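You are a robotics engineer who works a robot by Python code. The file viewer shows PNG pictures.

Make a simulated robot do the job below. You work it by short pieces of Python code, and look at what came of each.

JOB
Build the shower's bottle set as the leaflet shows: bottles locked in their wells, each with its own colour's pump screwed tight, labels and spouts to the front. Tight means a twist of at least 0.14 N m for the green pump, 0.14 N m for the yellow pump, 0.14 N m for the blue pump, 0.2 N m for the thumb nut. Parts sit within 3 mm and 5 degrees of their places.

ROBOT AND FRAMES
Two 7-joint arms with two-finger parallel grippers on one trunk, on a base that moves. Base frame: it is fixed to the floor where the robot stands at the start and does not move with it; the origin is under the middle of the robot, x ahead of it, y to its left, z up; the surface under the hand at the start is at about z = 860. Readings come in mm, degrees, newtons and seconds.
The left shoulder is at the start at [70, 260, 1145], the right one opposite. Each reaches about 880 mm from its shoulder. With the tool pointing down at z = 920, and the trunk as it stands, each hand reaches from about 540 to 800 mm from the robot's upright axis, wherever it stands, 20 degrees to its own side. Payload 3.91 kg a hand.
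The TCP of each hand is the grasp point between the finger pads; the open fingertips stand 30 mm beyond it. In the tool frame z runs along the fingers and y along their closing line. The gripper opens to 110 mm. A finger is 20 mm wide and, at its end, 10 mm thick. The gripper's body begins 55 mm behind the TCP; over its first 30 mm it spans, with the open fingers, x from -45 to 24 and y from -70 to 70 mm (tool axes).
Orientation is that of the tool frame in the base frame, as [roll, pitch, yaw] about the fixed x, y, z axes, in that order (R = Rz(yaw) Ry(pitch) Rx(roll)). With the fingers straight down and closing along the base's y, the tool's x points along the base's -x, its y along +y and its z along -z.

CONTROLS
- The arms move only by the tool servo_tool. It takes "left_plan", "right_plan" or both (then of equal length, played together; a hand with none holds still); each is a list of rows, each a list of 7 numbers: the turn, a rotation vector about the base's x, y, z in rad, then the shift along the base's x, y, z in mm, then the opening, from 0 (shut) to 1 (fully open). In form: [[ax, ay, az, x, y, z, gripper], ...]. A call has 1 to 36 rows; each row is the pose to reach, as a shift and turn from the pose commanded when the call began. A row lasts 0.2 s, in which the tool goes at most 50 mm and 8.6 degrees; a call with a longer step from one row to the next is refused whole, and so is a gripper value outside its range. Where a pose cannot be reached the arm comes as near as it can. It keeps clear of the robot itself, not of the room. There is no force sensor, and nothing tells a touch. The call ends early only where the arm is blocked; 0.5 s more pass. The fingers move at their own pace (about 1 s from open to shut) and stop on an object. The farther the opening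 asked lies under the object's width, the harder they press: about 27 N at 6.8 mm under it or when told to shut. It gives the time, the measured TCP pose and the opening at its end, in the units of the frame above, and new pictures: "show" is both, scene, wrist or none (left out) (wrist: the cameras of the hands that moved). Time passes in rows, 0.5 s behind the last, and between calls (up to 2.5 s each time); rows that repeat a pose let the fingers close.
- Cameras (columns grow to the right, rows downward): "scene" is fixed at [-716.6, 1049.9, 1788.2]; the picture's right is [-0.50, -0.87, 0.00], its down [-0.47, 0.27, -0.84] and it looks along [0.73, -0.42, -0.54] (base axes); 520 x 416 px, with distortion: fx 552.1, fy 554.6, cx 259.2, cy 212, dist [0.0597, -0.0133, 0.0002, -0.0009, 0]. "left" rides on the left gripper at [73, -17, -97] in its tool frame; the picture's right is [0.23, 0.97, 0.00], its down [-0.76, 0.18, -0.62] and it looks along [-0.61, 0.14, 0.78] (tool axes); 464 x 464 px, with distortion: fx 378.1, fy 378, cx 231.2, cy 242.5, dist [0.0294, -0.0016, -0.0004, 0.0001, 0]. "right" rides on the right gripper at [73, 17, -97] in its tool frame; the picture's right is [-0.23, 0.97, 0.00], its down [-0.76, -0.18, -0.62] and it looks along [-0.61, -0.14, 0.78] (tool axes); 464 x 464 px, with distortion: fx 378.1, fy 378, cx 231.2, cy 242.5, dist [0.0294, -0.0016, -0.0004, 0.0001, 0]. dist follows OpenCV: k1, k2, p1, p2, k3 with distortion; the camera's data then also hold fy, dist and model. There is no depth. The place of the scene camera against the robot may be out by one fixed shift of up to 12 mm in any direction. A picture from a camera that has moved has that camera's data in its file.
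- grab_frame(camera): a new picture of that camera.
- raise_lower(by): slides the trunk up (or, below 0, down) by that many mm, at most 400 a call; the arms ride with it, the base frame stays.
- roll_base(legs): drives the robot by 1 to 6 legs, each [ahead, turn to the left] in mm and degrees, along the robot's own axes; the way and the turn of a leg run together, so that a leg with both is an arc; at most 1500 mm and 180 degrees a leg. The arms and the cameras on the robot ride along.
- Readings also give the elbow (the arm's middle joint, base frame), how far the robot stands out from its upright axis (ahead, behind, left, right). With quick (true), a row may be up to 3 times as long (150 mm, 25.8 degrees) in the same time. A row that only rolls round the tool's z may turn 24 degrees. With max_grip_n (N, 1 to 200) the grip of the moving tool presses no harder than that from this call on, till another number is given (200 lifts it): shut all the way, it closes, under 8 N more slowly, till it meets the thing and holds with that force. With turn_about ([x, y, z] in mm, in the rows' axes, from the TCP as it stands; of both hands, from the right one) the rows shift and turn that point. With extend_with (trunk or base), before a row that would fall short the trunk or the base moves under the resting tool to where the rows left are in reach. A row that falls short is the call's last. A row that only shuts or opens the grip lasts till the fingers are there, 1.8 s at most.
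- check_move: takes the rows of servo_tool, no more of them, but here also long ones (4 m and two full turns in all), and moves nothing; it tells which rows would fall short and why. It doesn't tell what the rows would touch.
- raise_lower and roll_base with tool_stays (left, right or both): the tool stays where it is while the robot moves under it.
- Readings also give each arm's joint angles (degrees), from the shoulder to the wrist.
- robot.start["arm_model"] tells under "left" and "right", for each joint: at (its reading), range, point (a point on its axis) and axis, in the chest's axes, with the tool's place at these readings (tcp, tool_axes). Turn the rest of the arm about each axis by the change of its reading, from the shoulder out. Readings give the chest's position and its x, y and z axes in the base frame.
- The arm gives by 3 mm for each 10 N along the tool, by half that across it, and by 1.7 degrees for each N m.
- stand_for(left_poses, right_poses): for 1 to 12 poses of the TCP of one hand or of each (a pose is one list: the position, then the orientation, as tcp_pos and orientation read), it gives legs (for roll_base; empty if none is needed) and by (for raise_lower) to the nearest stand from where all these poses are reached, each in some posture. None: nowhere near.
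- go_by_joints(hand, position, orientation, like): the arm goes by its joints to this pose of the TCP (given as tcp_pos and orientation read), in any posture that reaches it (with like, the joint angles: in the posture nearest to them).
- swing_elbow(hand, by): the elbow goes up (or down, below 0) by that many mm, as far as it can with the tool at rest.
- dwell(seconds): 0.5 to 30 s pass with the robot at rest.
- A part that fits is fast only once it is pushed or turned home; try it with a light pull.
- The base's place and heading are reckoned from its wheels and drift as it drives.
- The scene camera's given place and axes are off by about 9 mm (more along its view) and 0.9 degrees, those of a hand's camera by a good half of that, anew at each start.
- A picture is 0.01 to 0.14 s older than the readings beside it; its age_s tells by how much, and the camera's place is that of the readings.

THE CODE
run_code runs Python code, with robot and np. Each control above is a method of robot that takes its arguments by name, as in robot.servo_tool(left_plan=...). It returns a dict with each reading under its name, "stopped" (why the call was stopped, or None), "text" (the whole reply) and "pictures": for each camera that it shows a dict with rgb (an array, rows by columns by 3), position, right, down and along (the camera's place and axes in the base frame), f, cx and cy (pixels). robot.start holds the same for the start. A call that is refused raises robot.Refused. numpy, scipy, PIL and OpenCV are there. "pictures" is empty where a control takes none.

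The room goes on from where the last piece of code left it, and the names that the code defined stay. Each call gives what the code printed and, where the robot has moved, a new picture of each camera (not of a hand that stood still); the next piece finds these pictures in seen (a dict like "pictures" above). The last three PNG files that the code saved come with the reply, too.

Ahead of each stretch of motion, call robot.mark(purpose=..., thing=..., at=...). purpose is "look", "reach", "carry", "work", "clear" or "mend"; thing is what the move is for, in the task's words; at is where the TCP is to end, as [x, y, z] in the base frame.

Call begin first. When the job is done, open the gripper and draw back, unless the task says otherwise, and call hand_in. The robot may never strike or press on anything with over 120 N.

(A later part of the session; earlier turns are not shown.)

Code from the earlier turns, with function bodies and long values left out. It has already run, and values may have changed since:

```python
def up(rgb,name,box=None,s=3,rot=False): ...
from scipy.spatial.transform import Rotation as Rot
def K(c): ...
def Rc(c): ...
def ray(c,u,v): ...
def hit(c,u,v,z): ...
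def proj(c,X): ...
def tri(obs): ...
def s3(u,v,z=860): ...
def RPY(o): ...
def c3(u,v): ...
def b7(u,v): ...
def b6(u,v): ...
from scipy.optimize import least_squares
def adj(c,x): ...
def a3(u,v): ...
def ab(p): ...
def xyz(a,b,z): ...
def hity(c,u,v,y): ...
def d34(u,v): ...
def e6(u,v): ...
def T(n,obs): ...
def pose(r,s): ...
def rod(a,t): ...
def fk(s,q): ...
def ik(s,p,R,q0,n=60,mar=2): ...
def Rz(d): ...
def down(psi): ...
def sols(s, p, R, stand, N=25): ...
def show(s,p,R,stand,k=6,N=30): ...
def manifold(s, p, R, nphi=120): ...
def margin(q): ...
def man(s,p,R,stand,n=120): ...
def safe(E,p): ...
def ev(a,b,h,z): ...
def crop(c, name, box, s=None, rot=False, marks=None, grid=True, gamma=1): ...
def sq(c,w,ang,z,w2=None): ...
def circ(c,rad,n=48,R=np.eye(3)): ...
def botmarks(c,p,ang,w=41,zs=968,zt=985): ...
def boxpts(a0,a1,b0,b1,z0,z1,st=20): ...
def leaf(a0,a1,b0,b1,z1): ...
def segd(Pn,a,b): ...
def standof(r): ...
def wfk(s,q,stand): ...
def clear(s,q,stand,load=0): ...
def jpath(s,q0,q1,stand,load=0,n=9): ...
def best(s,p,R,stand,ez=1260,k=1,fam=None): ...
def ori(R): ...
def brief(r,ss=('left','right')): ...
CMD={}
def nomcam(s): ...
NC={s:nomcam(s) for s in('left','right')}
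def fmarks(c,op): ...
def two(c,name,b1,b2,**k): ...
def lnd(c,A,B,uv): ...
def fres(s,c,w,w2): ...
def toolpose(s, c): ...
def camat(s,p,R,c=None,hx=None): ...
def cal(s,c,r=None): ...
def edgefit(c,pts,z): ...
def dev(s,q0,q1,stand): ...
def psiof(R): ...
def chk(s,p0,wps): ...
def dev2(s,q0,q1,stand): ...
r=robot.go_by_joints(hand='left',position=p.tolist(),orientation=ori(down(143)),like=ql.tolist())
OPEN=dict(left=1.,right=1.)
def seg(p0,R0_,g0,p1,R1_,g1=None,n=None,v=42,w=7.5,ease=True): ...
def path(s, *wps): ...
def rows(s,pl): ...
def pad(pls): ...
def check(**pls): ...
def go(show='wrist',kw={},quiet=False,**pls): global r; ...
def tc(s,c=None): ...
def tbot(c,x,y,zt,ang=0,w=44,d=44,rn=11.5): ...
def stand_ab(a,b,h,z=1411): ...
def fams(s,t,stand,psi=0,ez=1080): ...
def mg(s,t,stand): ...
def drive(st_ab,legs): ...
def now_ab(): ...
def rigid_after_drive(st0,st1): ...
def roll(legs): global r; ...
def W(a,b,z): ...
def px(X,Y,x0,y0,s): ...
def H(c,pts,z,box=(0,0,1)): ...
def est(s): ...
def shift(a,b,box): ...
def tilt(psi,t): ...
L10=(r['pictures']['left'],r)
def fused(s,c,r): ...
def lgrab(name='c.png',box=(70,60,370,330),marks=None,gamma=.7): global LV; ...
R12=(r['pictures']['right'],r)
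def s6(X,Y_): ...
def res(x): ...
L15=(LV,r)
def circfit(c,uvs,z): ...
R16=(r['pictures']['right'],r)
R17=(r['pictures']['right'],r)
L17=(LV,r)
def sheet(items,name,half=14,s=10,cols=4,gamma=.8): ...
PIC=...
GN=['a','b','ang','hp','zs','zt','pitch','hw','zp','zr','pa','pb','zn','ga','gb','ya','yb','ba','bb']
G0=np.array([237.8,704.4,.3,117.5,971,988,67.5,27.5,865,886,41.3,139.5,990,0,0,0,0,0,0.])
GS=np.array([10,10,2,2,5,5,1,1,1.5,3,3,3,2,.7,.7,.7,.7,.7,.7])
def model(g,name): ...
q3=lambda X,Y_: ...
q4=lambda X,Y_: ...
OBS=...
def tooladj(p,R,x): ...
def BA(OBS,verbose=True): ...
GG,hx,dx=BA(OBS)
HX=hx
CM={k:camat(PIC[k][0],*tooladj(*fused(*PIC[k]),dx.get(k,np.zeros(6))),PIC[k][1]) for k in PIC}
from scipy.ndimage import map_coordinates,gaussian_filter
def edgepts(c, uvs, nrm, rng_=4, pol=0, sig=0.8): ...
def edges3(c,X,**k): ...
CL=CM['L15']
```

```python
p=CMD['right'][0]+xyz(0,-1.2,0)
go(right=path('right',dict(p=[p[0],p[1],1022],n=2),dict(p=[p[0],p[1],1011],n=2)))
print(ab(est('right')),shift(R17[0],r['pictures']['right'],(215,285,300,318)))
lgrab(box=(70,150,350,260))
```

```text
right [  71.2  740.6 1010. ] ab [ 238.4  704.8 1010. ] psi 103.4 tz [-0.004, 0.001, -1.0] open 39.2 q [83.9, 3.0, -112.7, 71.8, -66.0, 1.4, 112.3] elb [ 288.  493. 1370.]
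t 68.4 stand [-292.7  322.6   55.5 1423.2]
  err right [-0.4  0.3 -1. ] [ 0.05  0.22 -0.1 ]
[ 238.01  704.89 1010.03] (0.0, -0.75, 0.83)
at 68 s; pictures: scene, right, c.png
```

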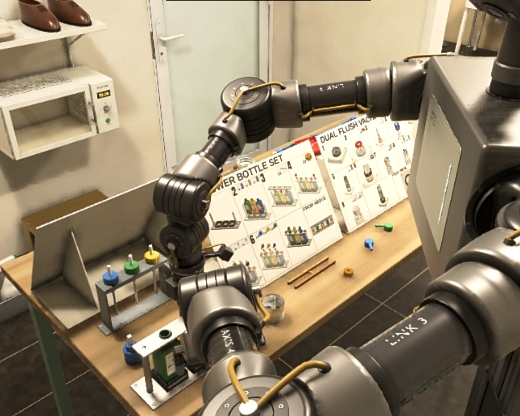

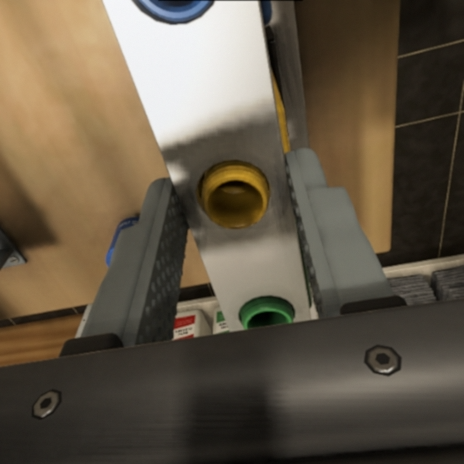

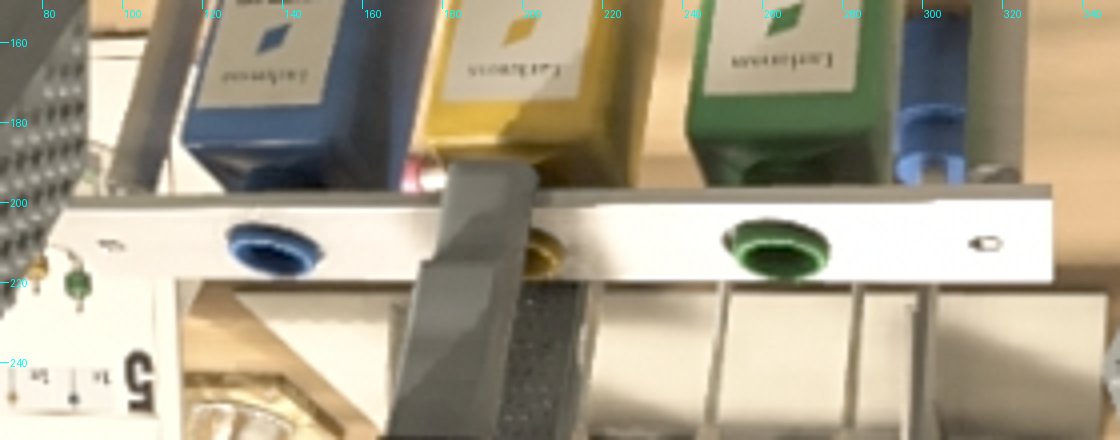

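```python
p=CMD['right'][0]+xyz(0,.5,0)
go(right=path('right',dict(p=[p[0],p[1],999.3],n=3)))
print(ab(est('right')))
lgrab(box=(70,150,350,260))
c=tc('right',r['pictures']['right'])
crop(c,'a.png',(100,0,380,340),marks=[proj(c,circ([x+.6,-.3,24.7],13.2)) for x in(-67.7,0,67.7)]+[proj(c,sq([0,0],140,0,24.7,39.5))])
```

```text
right [  71.6  740.1 1000.9] ab [ 238.7  704.2 1000.9] psi 103.4 tz [-0.002, 0.001, -1.0] open 39.2 q [82.9, 2.5, -113.2, 70.2, -65.4, 1.0, 111.5] elb [ 286.  495. 1363.]
t 69.2 stand [-290.8  321.5   55.5 1423.1]
  err right [ 0.1 -0.7  1.6] [ 0.07  0.12 -0.1 ]
[ 238.94  704.52 1000.73]
at 69 s; pictures: scene, right, c.png, a.png
```

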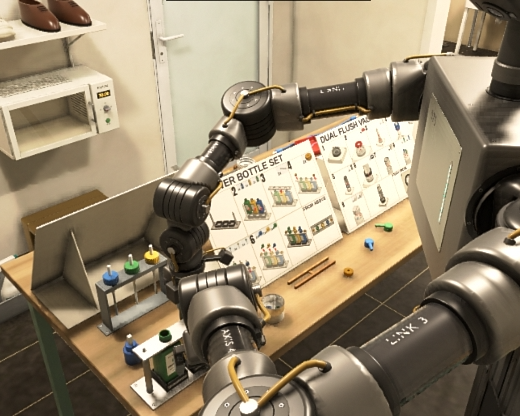

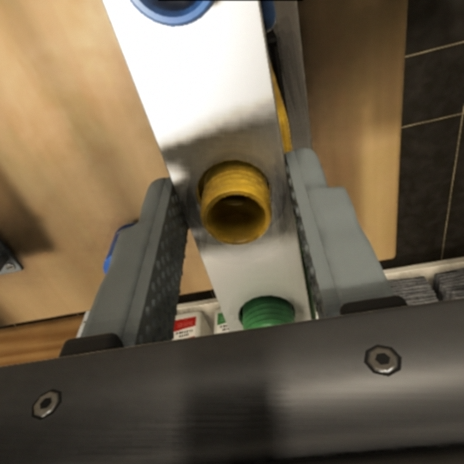

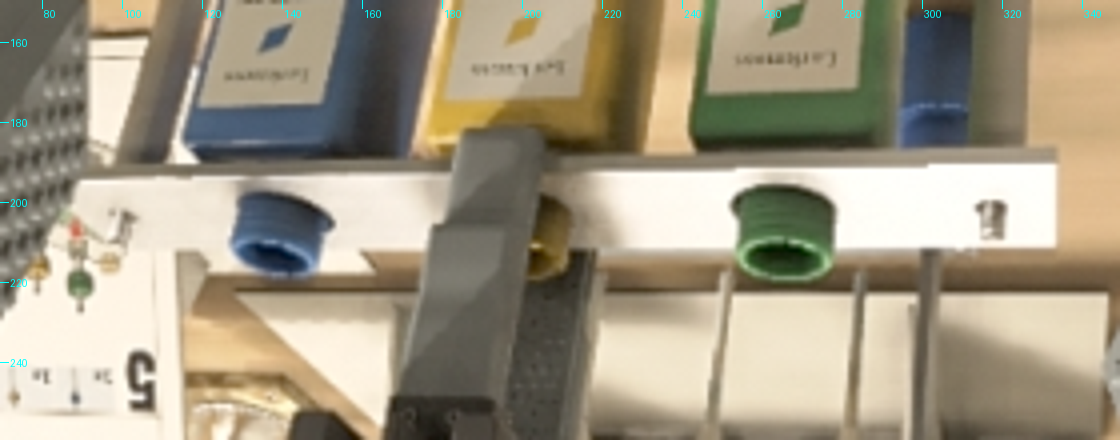

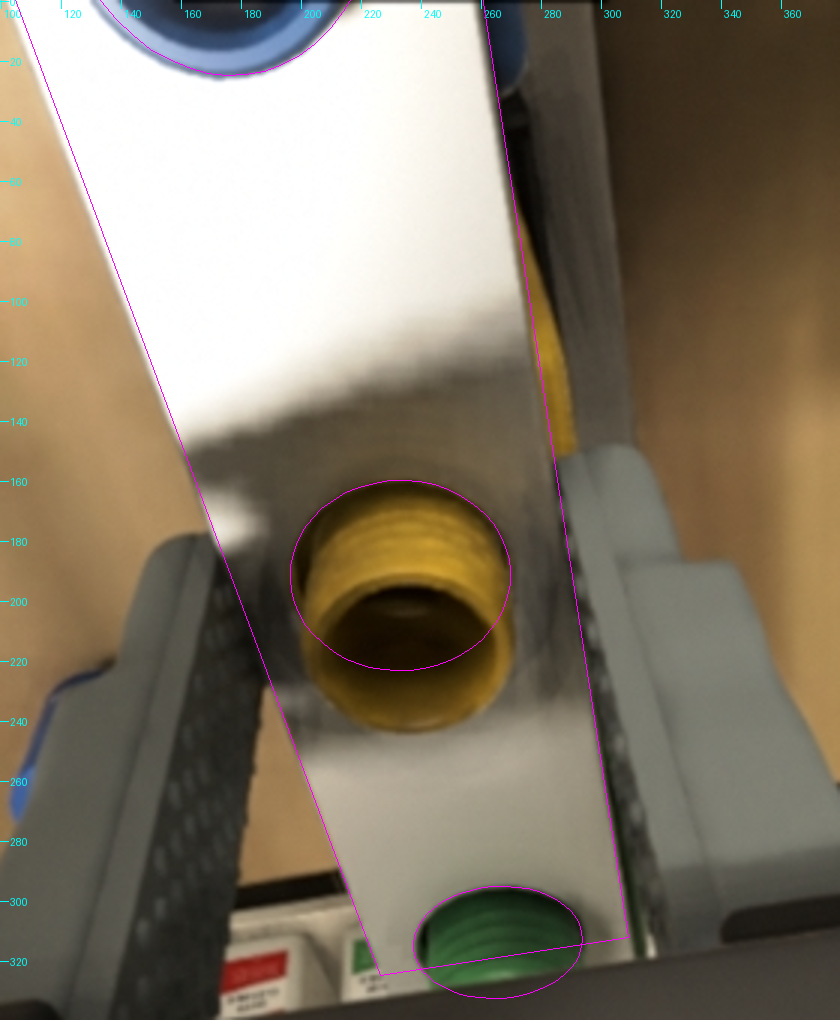

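```python
def sweep(s,pts,psi1,g1=None,g0=None,v=44,w=8.3,n=None,start=None,psi0=None,lead=0):
    # smooth tool-down path through via points, yaw and opening changing on the way
    from scipy.interpolate import PchipInterpolator
    p0=CMD[s][0] if start is None else np.array(start,float);psi0=psiof(CMD[s][1]) if psi0 is None else psi0
    g0=OPEN[s] if g0 is None else g0;g1=g0 if g1 is None else g1
    Pn=np.array([p0]+[np.array(p,float) for p in pts]);L=np.r_[0,np.cumsum(np.linalg.norm(np.diff(Pn,axis=0),axis=1))];f=PchipInterpolator(L,Pn)
    d=np.linspace(0,L[-1],400);X=f(d);S_=np.r_[0,np.cumsum(np.linalg.norm(np.diff(X,axis=0),axis=1))]
    n=n or int(np.ceil(max(S_[-1]/v*1.3,abs(psi1-psi0)/w+lead+1,2)))
    wt=np.ones(n);
    if n>4: wt[0]=.5;wt[-2]=.65;wt[-1]=.3
    u=np.cumsum(wt)/wt.sum();wr=np.ones(n);wr[:lead]=0;wr[-1]=.4 if n>lead+2 else 1;ur=np.cumsum(wr)/wr.sum()
    return [(f(np.interp(x*S_[-1],S_,d)),down(psi0+(psi1-psi0)*y),g0+(g1-g0)*y) for x,y in zip(u,ur)]
p=CMD['right'][0];N1=xyz(198,228,0)
pr=path('right',dict(g=.5,now=True,n=1))+sweep('right',[p+[0,0,42],xyz(236,640,1050),xyz(225,520,1035),xyz(205,360,965),N1+[0,0,935]],225,g0=.5,g1=.42,lead=2)
t=check(right=pr+[(N1+[0,0,892],down(225),.42)]);print(len(pr),t)
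if t=='every row is in reach':
    robot.mark(purpose="reach",thing="thumb nut",at=(N1+[0,0,892]).tolist())
    go(right=pr)
    lgrab(box=(70,150,350,260))
```

```text
19 every row is in reach
right [140.6 267.5 937. ] ab [198.  228.3 937. ] psi -134.8 tz [0.005, -0.007, -1.0] open 45.9 q [59.7, 68.9, -122.3, 131.1, -42.8, -44.8, -34.1] elb [ 346.   67. 1325.]
t 74.0 stand [-291.7  321.4   55.5 1420.1]
  err right [-0.1  0.3  2. ] [-0.42 -0.28  0.2 ]
at 74 s; pictures: scene, right, c.png
```

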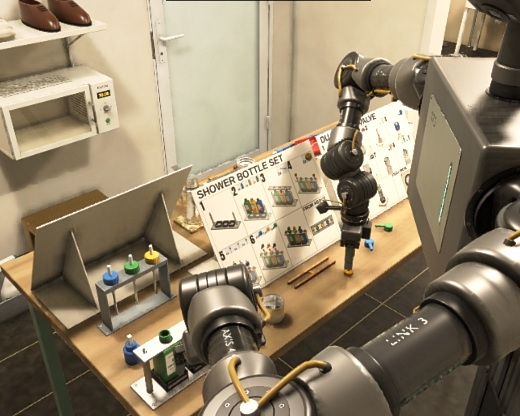

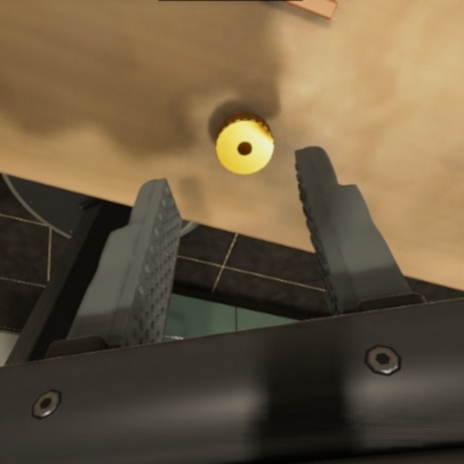

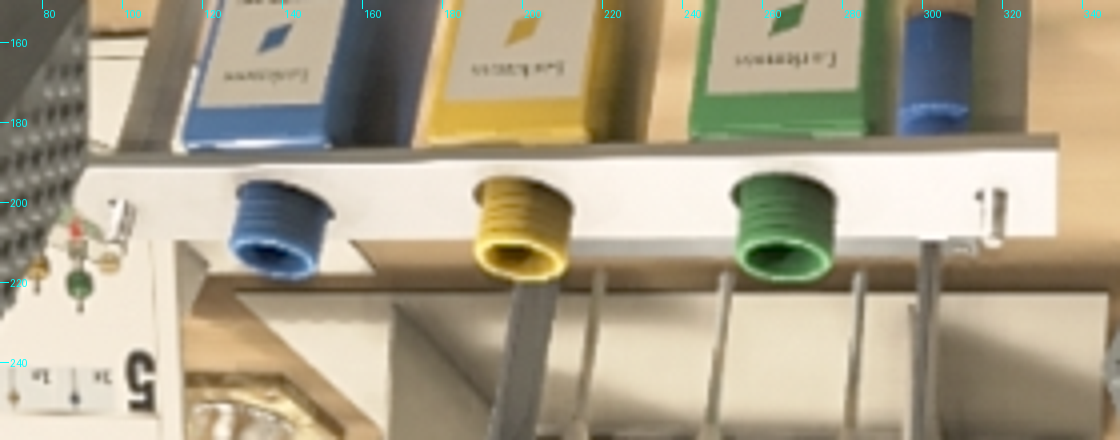

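```python
R18=(r['pictures']['right'],r);L18=(LV,r);C=cal('right',*R18);print(ab(est('right')))
def fitcirc(c,X0,rad,R=np.eye(3),a0=0,a1=360,it=3,rng_=4,pol=0,fixr=False,thr=3):
    # circle in the plane z=const (frame of c), from image edges
    X=np.array(X0,float)
    for k in range(it):
        t=np.radians(np.linspace(a0,a1,60));Pn=X+np.c_[rad*np.cos(t),rad*np.sin(t),0*t];e,s_=edges3(c,Pn,rng_=rng_ if k==0 else 2,pol=pol);e=e[s_>thr]
        Q=np.array([hit(c,*q,X[2])[:2] for q in e])
        o=least_squares(lambda x:np.linalg.norm(Q-x[:2],axis=1)-(rad if fixr else x[2]),[X[0],X[1],rad],loss='cauchy',f_scale=.2);X[:2]=o.x[:2];rad=rad if fixr else o.x[2]
    return X,round(rad,2),round(float(np.median(abs(o.fun))),2),len(Q)
X=hit(C,245,148.5,870);print(ab(X))
X,rad,_,_=o=fitcirc(C,X,13);print(o,ab(X))
print(fitcirc(C,X,3.3,rng_=2))
crop(C,'a.png',(205,105,285,185),marks=[proj(C,circ(X,rad)),(proj(C,circ(X-[0,0,10],rad)),'cyan')],gamma=.8)
CL=CM['L15'];print(shift(L15[0],L18[0],(230,80,350,130)))
print([ab(hit(CL,*px(X_,Y_,70,150,4),z)).round(1) for z in(973,974.5) for X_,Y_ in[(1057,150),(1056,236),(992,195)]])
```

```text
[197.91 227.67 935.99]
[198.36 221.72 870.  ]
(array([142.53, 261.51, 870.  ]), np.float64(12.77), 0.05, 55) [198.48 222.05 870.  ]
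(array([142.46, 261.53, 870.  ]), np.float64(3.18), 0.04, 60)
(-0.25, 0.25, 0.93)
[array([221.2, 834.5, 973. ]), array([261.6, 834.7, 973. ]), array([241. , 819.8, 973. ]), array([218.8, 834.5, 974.5]), array([258.8, 834.7, 974.5]), array([238.4, 820. , 974.5])]
at 74 s; pictures: a.png
```

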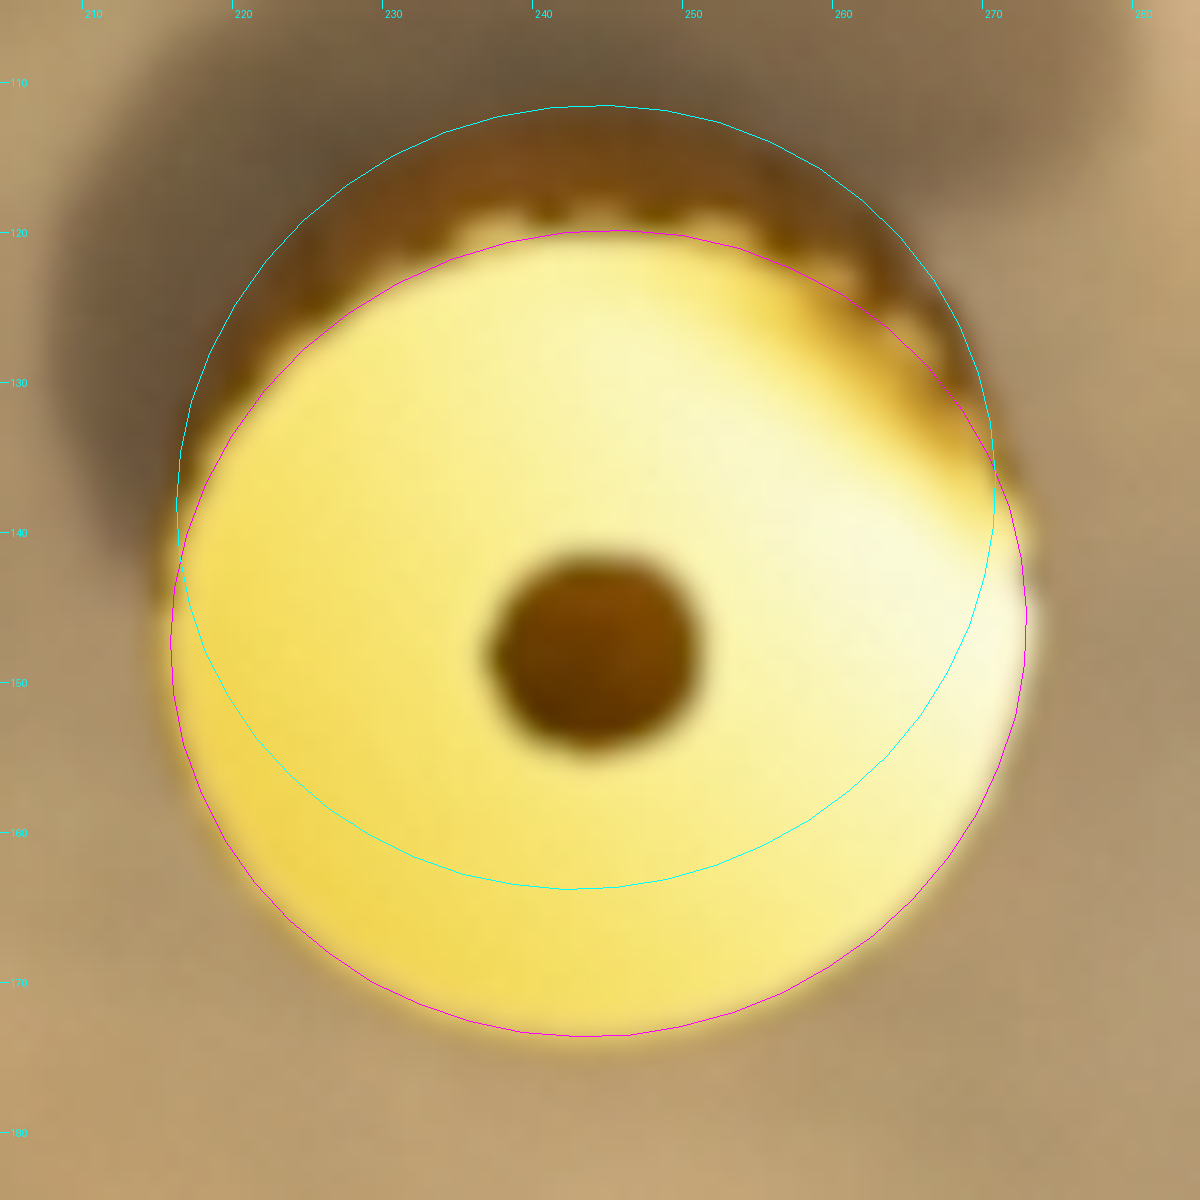

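```python
def toward(s,target,gain=1.):
    # command that brings the measured TCP to target
    return CMD[s][0]+(np.array(target)-fused(s,r['pictures'][s],r)[0])*gain
p=toward('right',[X[0],X[1],892.5]);p[2]=892.5;print(ab(p))
go(right=path('right',dict(p=p+[0,0,14],n=2,ease=False),dict(p=p,n=2)))
print(ab(est('right')))
c=tc('right',r['pictures']['right']);zt=est('right')[2]-870
X0=hit(c,*proj(cal('right',r['pictures']['right'],r),X),zt)
o=fitcirc(c,X0,3.18,rng_=5);print(o);o2=fitcirc(c,o[0],12.8,a0=100,a1=260);print(o2)
crop(c,'a.png',(160,130,320,270),marks=[proj(c,circ(o[0],12.8)),proj(c,circ(o[0],3.18))],gamma=.8)
```

```text
[198.74 222.35 892.5 ]
right [142.8 262.6 893.1] ab [199.  223.1 893.1] psi -134.9 tz [0.005, -0.007, -1.0] open 45.9 q [52.5, 66.4, -121.7, 123.3, -32.8, -44.2, -42.4] elb [ 340.   72. 1304.]
t 75.2 stand [-291.4  321.2   55.5 1420.1]
  err right [0.1 0.7 0.6] [-0.42 -0.28  0.1 ]
[197.65 222.71 891.78]
(array([ 0.49,  1.35, 21.78]), np.float64(3.26), 0.04, 60)
(array([ 0.69,  1.41, 21.78]), np.float64(12.77), 0.04, 60)
at 75 s; pictures: scene, right, a.png
```

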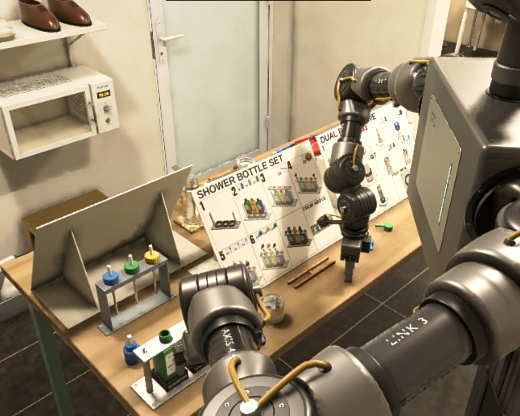

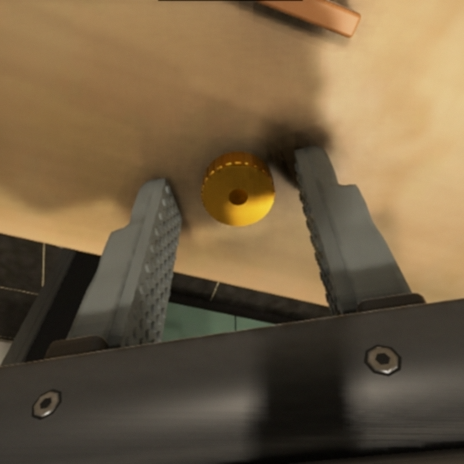

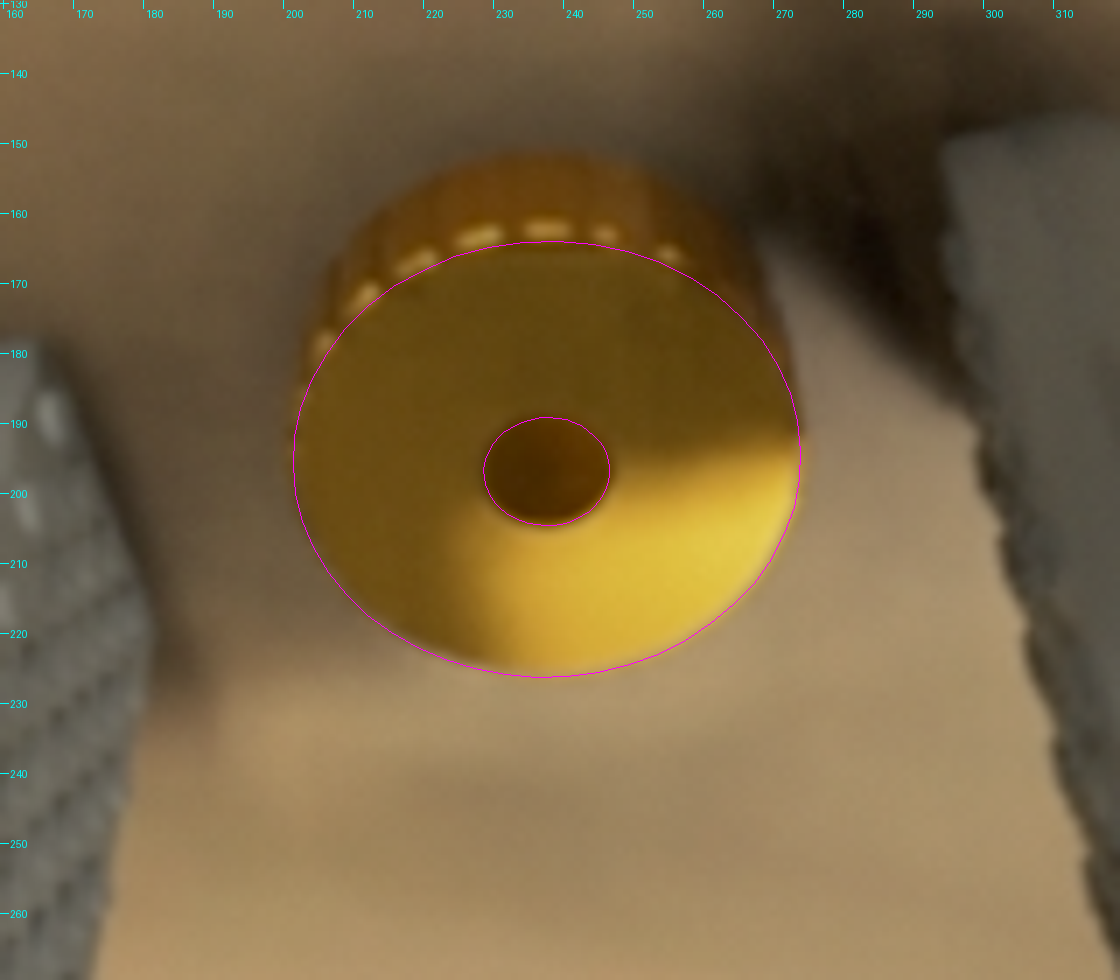

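```python
R19=(r['pictures']['right'],r)
SR=model(GG,'SR');SL=model(GG,'SL');p=CMD['right'][0]
pr=path('right',dict(g=0,now=True,n=1))+sweep('right',[p+[0,0,25],xyz(205,350,960),xyz(228,500,1040),[SR[0],SR[1],1056]],375,g0=0,psi0=225,lead=1)
t=check(right=pr);print(len(pr),t)
if t=='every row is in reach':
    robot.mark(purpose="carry",thing="thumb nut",at=[SR[0],SR[1],1020])
    go(right=pr)
    print(ab(est('right')))
    C=cal('right',r['pictures']['right'],r);c=tc('right',r['pictures']['right'])
    o=fitcirc(c,[.6,0,21.8],3.2,rng_=4);print(o);print(fitcirc(c,o[0],12.8,a0=100,a1=260))
    crop(C,'a.png',(100,60,340,260),marks=[proj(C,circ(SR,1.9)),proj(C,circ(model(GG,'Nb'),11.5)),proj(C,sq(xyz(GG[0],GG[1],0),39.6,13.75,974.7,264))],gamma=.8)
    lgrab(box=(60,170,200,310))
```

```text
22 every row is in reach
right [  97.6  628.2 1057.7] ab [ 238.5  589.3 1057.7] psi 15.1 tz [0.0, -0.0, -1.0] open 23.5 q [92.5, 19.4, -114.0, 106.1, -67.0, -4.1, -144.2] elb [ 353.  407. 1415.]
t 80.4 stand [-291.3  320.7   55.5 1414.3]
  err right [-1.1  2.2  1.7] [-0.  -0.   0.1]
[ 238.93  588.62 1057.32]
(array([ 0.34, -0.47, 21.8 ]), np.float64(3.31), 0.0, 60)
(array([ 0.09, -0.35, 21.8 ]), np.float64(12.48), 0.05, 52)
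at 80 s; pictures: scene, right, a.png, c.png
```

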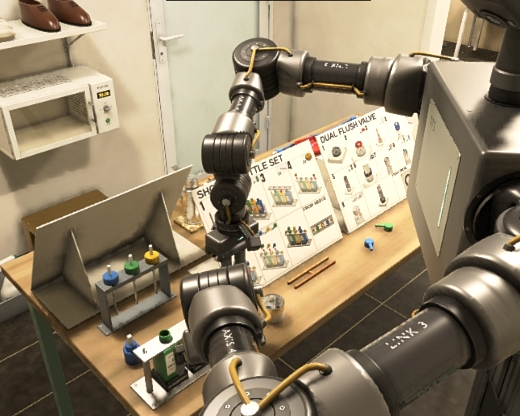

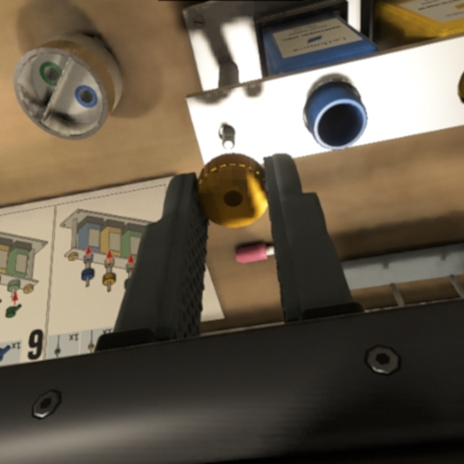

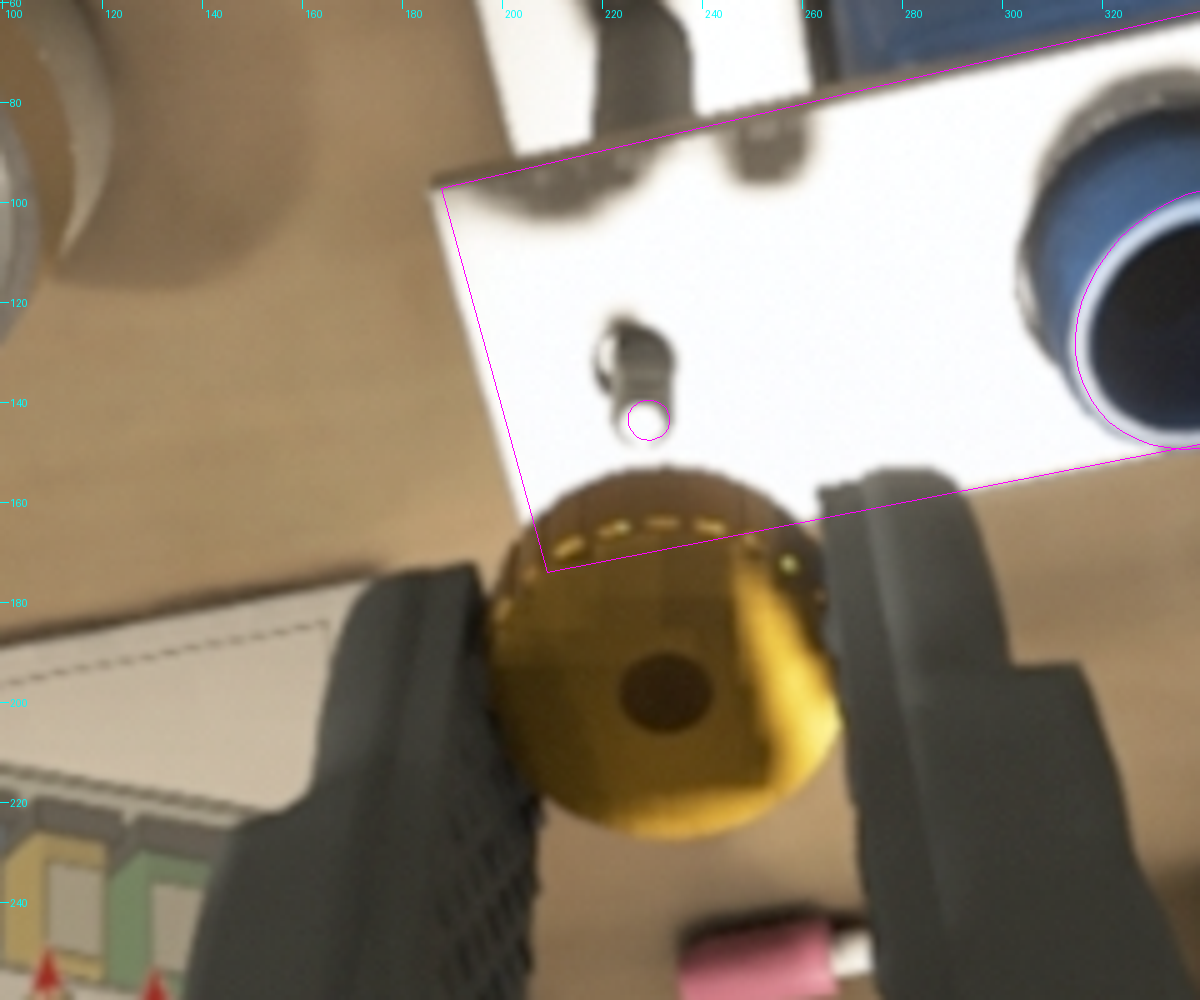

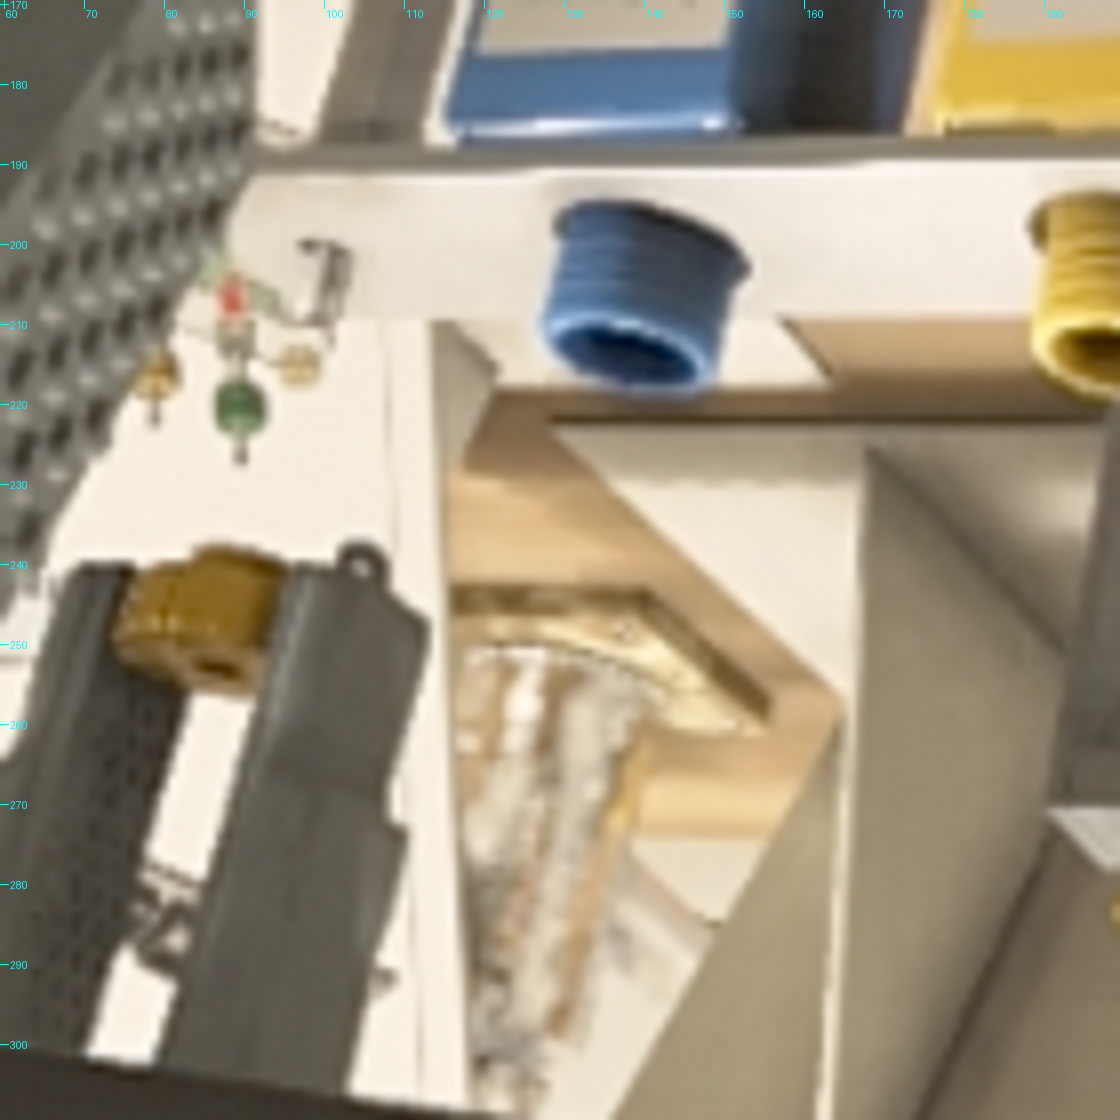

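```python
R20=(r['pictures']['right'],r);C20=cal('right',*R20)
stud=hit(C20,228.1,143.8,987.7);nb=fitcirc(C20,model(GG,'Nb'),9.3,rng_=3);print(ab(stud),ab(nb[0]),nb[1:])
def linefit(c,A,B,n=14,**k):
    X=np.linspace(A,B,n);e,s_=edges3(c,X,**k);Q=np.array([ab(hit(c,*q,A[2])) for q in e[s_>3]]);return np.median(Q,0).round(2),Q.std(0).round(2),len(Q)
def barend(c,sg=-1):
    f=lambda a,b:Rz(13.75)@[a,b*sg,0]+xyz(GG[0],GG[1],974.7)
    return linefit(c,f(-17,133),f(3,133),rng_=5),linefit(c,f(-19.8,70),f(-19.8,100),rng_=4)
print(barend(C20))
NUT=np.array([.35,-.45,21.8])
def held(s,off):
    p,R=fused(s,r['pictures'][s],r);return p+R@off
print(ab(held('right',NUT+[0,0,10])))
d=stud+[0,0,3]-held('right',NUT+[0,0,10]);print(ab(d));p=CMD['right'][0]+d
go(right=path('right',dict(p=p+[0,0,8],n=2,ease=False),dict(p=p,n=2)))
C=cal('right',r['pictures']['right'],r);nb2=fitcirc(C,nb[0],nb[1],rng_=5);print(ab(nb2[0]),nb2[1:],barend(C));print('nut bottom',ab(held('right',NUT+[0,0,10])))
lgrab(box=(60,170,160,270))
```

```text
[239.06 586.36 987.7 ] [238.75 635.31 991.2 ] (np.float64(9.48), 0.04, 60)
((array([232.23, 570.64, 974.7 ]), array([6.2 , 0.06, 0.  ]), 14), (array([219.02, 618.77, 974.7 ]), array([0.34, 9.32, 0.  ]), 14))
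[ 238.56  588.36 1025.4 ]
[  0.5  -2.  -34.7]
right [ 100.1  625.3 1021.7] ab [ 240.2  585.9 1021.7] psi 14.9 tz [0.001, 0.002, -1.0] open 23.5 q [88.5, 19.2, -115.7, 103.2, -64.7, -7.3, -146.8] elb [ 352.  405. 1389.]
t 81.6 stand [-291.6  321.1   55.5 1414.3]
  err right [0.4 1.1 0.4] [ 0.12 -0.07 -0.1 ]
[238.73 634.74 991.2 ] (np.float64(9.51), 0.04, 59) ((array([230.74, 570.32, 974.7 ]), array([5.57, 0.89, 0.  ]), 12), (array([219.07, 619.94, 974.7 ]), array([0.12, 8.64, 0.  ]), 13))
nut bottom [239.53 584.68 989.74]
at 82 s; pictures: scene, right, c.png
```

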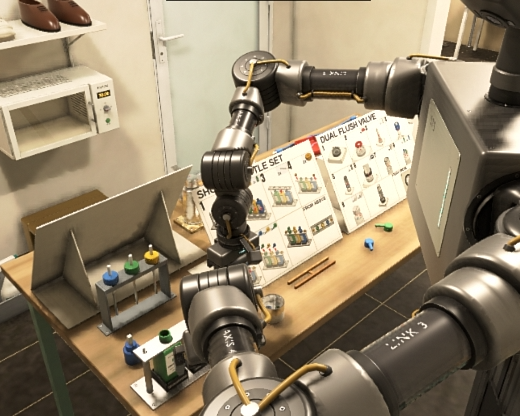

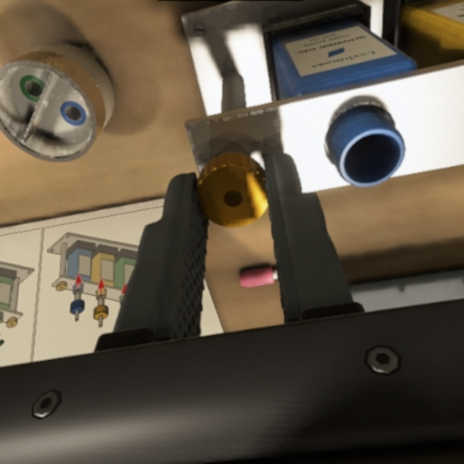

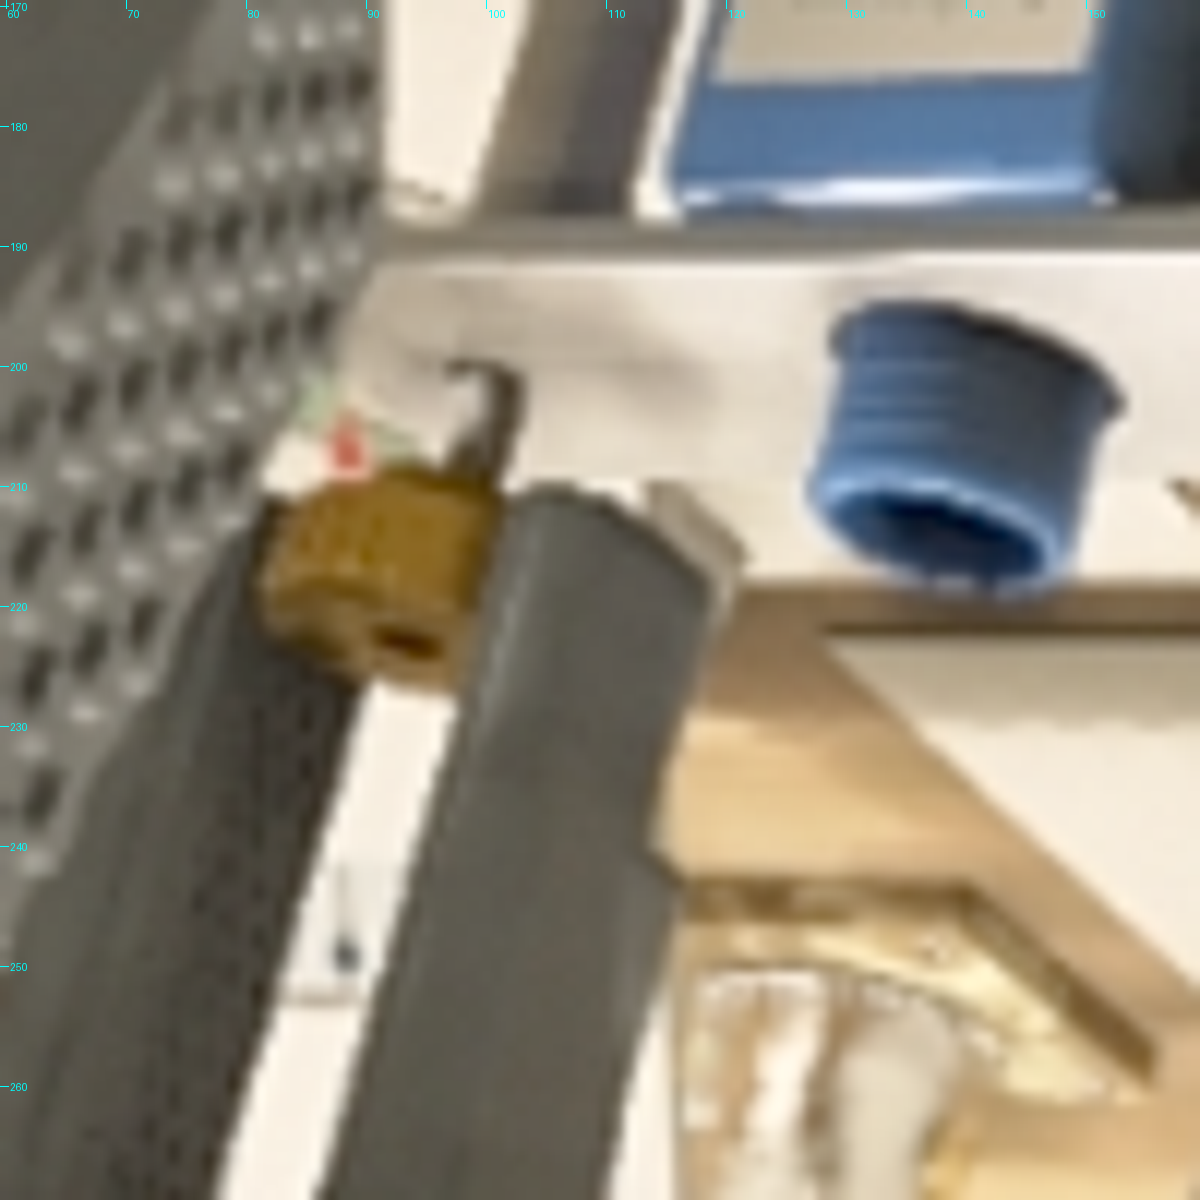

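```python
p=CMD['right'][0]+xyz(-.5,1.1,0)
go(right=path('right',dict(p=p,n=1),dict(p=p-[0,0,8],n=3)))
def st1(name='a.png'):
    C=cal('right',r['pictures']['right'],r);c=tc('right',r['pictures']['right'])
    nb2=fitcirc(C,nb[0],nb[1],rng_=5);e=nb2[0]-nb[0];print('neck shift',ab(e),nb2[1:],'nut bottom',ab(held('right',NUT+[0,0,10])-e),'cmd z',CMD['right'][0][2])
    o=fitcirc(c,NUT,3.25,rng_=3);print('in hand',o)
    crop(c,name,(170,130,300,250),marks=[proj(c,circ(NUT,3.25))],gamma=.6)
st1()
lgrab(box=(60,170,160,270))
```

```text
right [  97.6  624.1 1017.6] ab [ 237.5  585.3 1017.6] psi 14.9 tz [-0.0, 0.002, -1.0] open 23.5 q [88.0, 18.9, -115.8, 102.5, -64.4, -7.5, -147.0] elb [ 351.  406. 1389.]
t 82.8 stand [-292.8  321.1   55.5 1413. ]
  err right [-1.3 -1.   4.3] [ 0.1   0.03 -0.1 ]
neck shift [-0.28 -0.91  0.  ] (np.float64(9.44), 0.05, 59) nut bottom [237.77 586.51 985.44] cmd z 1013.2999847285032
in hand (array([ 0.63, -0.66, 21.8 ]), np.float64(3.78), 0.04, 27)
at 83 s; pictures: scene, right, a.png, c.png
```

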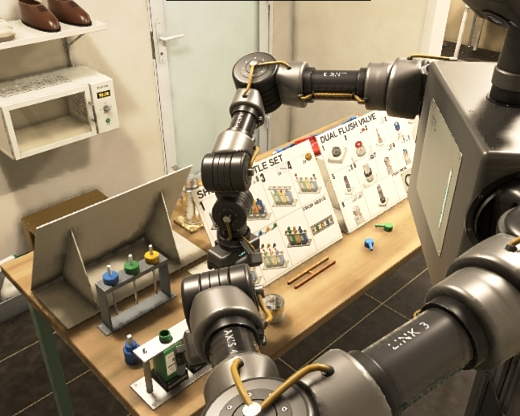

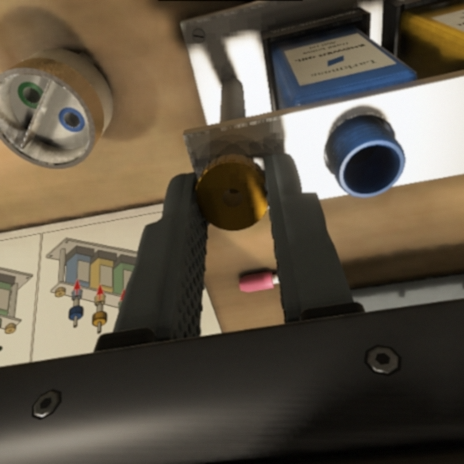

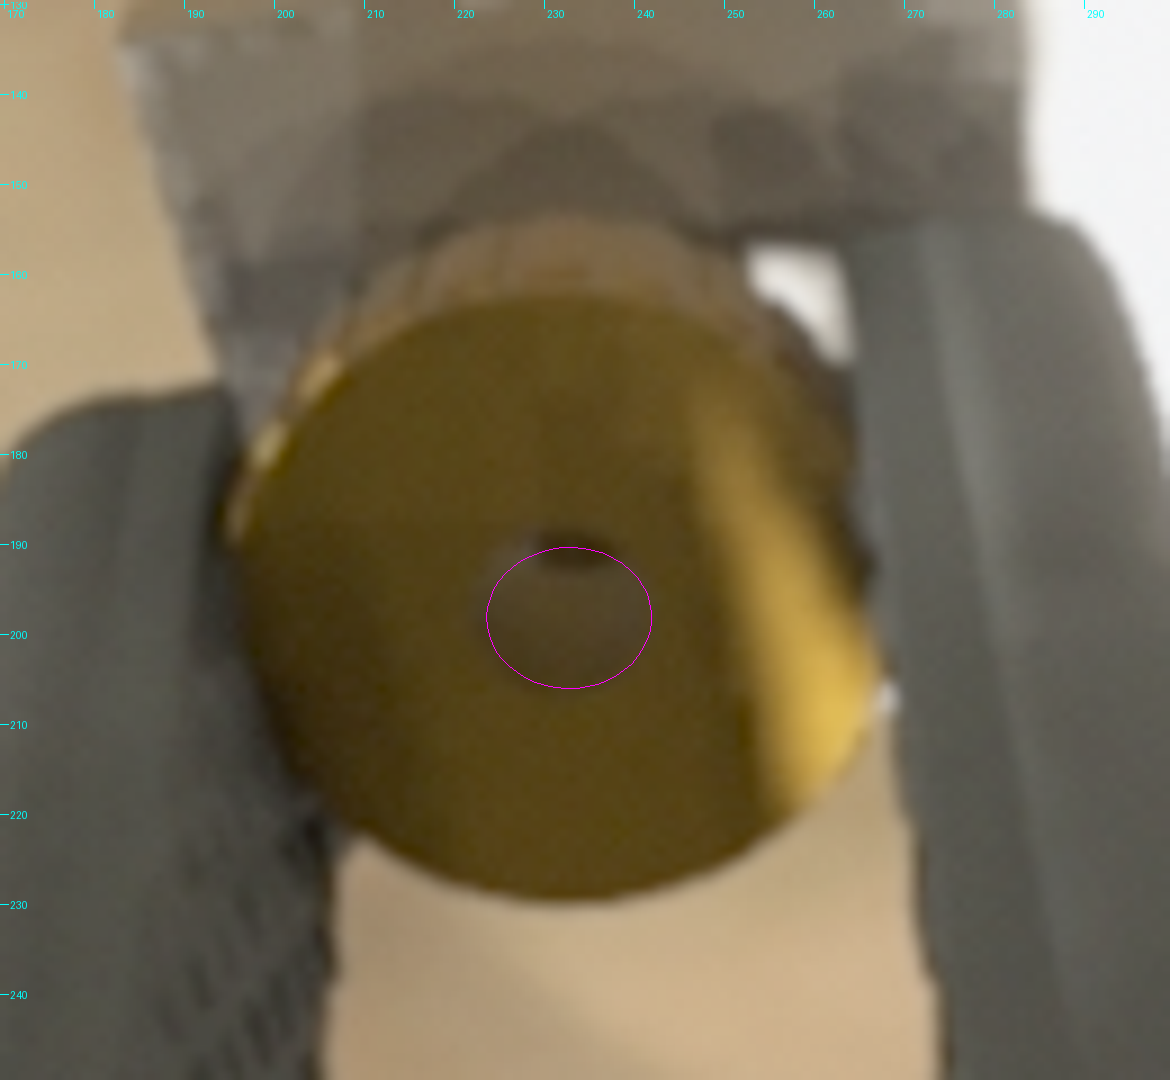

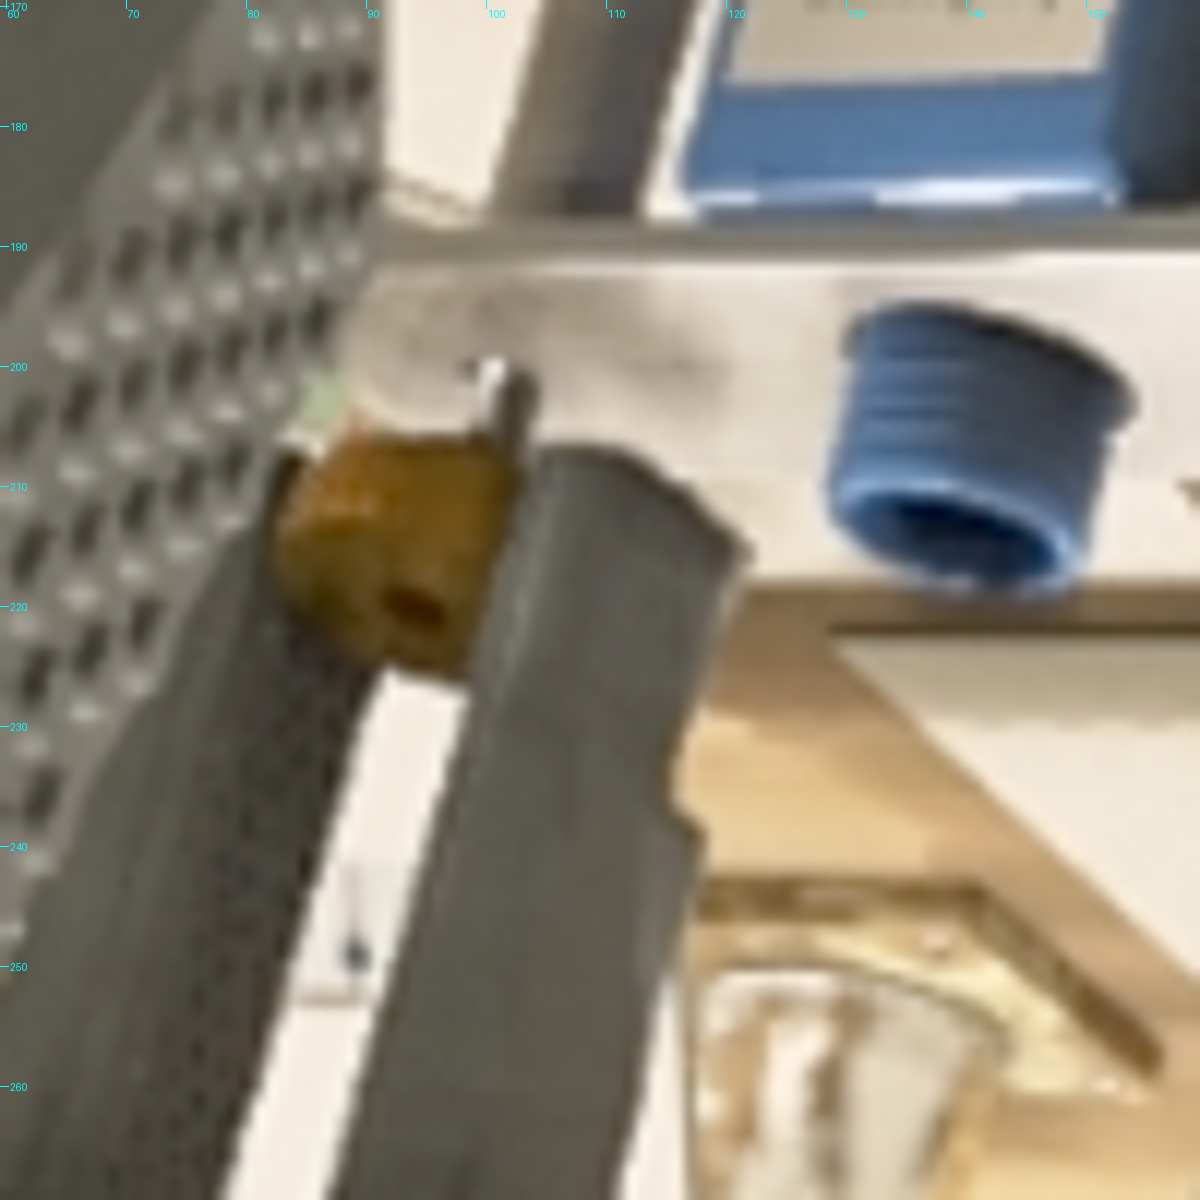

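```python
def nuttilt(c,x0=None,rad=12.6,arcs=((-50,50),(130,230))):
    # pose of the top disc in the tool frame: x,y,tilt about y (pivot fixed at z)
    def pts(x,t): 
        Q=rod(np.array([0,1.,0]),np.radians(x[2]));return np.array([x[0],x[1],x[3]])+np.c_[rad*np.cos(t),rad*np.sin(t),0*t]@Q.T
    x=np.array(x0 if x0 is not None else [.4,-.45,0,21.8]);t=np.radians(np.concatenate([np.linspace(a,b,20) for a,b in arcs]))
    for k in range(3):
        e=[];
        for j in range(len(arcs)): ee,s_=edges3(c,pts(x,t[20*j:20*j+20]),rng_=3.5 if k==0 else 2);e+=list(ee[s_>2])
        def res(y):
            Q=rod(np.array([0,1.,0]),np.radians(y[2]));n=Q[:,2];o=c['position'];X0=np.array([y[0],y[1],y[3]]);rr=[]
            for q in e:
                d=ray(c,*q);P_=o+d*((X0-o)@n)/(d@n);rr.append(np.linalg.norm(P_-X0)-rad)
            return np.r_[rr,(y[3]-21.8)*1,(y[1]+.45)*.5]
        o=least_squares(res,x,loss='cauchy',f_scale=.15);x=o.x
    return x,np.median(abs(o.fun)).round(2)
print('before',nuttilt(tc('right',R20[0])),'now',nuttilt(tc('right',r['pictures']['right']),[.8,-.45,-10,21.8]))
robot.mark(purpose="mend",thing="thumb nut",at=[SR[0],SR[1],1017])
p=CMD['right'][0]+xyz(2.3,0,2.2)
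go(right=path('right',dict(p=p,n=2)))
st1();print(nuttilt(tc('right',r['pictures']['right']),[.6,-.45,-5,21.8]))
lgrab(box=(60,170,160,270))
```

```text
before (array([ 0.42, -0.37, -1.38, 21.8 ]), np.float64(0.04)) now (array([  0.77,  -0.63, -14.3 ,  21.74]), np.float64(0.04))
right [  99.9  624.4 1015.5] ab [ 239.8  585.1 1015.5] psi 14.9 tz [-0.0, 0.002, -1.0] open 23.5 q [87.8, 19.1, -115.9, 102.3, -64.2, -7.6, -147.4] elb [ 354.  408. 1388.]
t 83.7 stand [-291.8  321.8   55.5 1413.8]
  err right [-1.3 -1.3  0. ] [ 0.1   0.03 -0.1 ]
neck shift [-0.51 -0.7   0.  ] (np.float64(9.46), 0.04, 57) nut bottom [240.13 586.22 983.36] cmd z 1015.4999847285033
in hand (array([ 0.63, -0.8 , 21.8 ]), np.float64(3.69), 0.08, 31)
(array([  0.77,  -0.63, -14.43,  21.75]), np.float64(0.04))
at 84 s; pictures: scene, a.png, c.png
```

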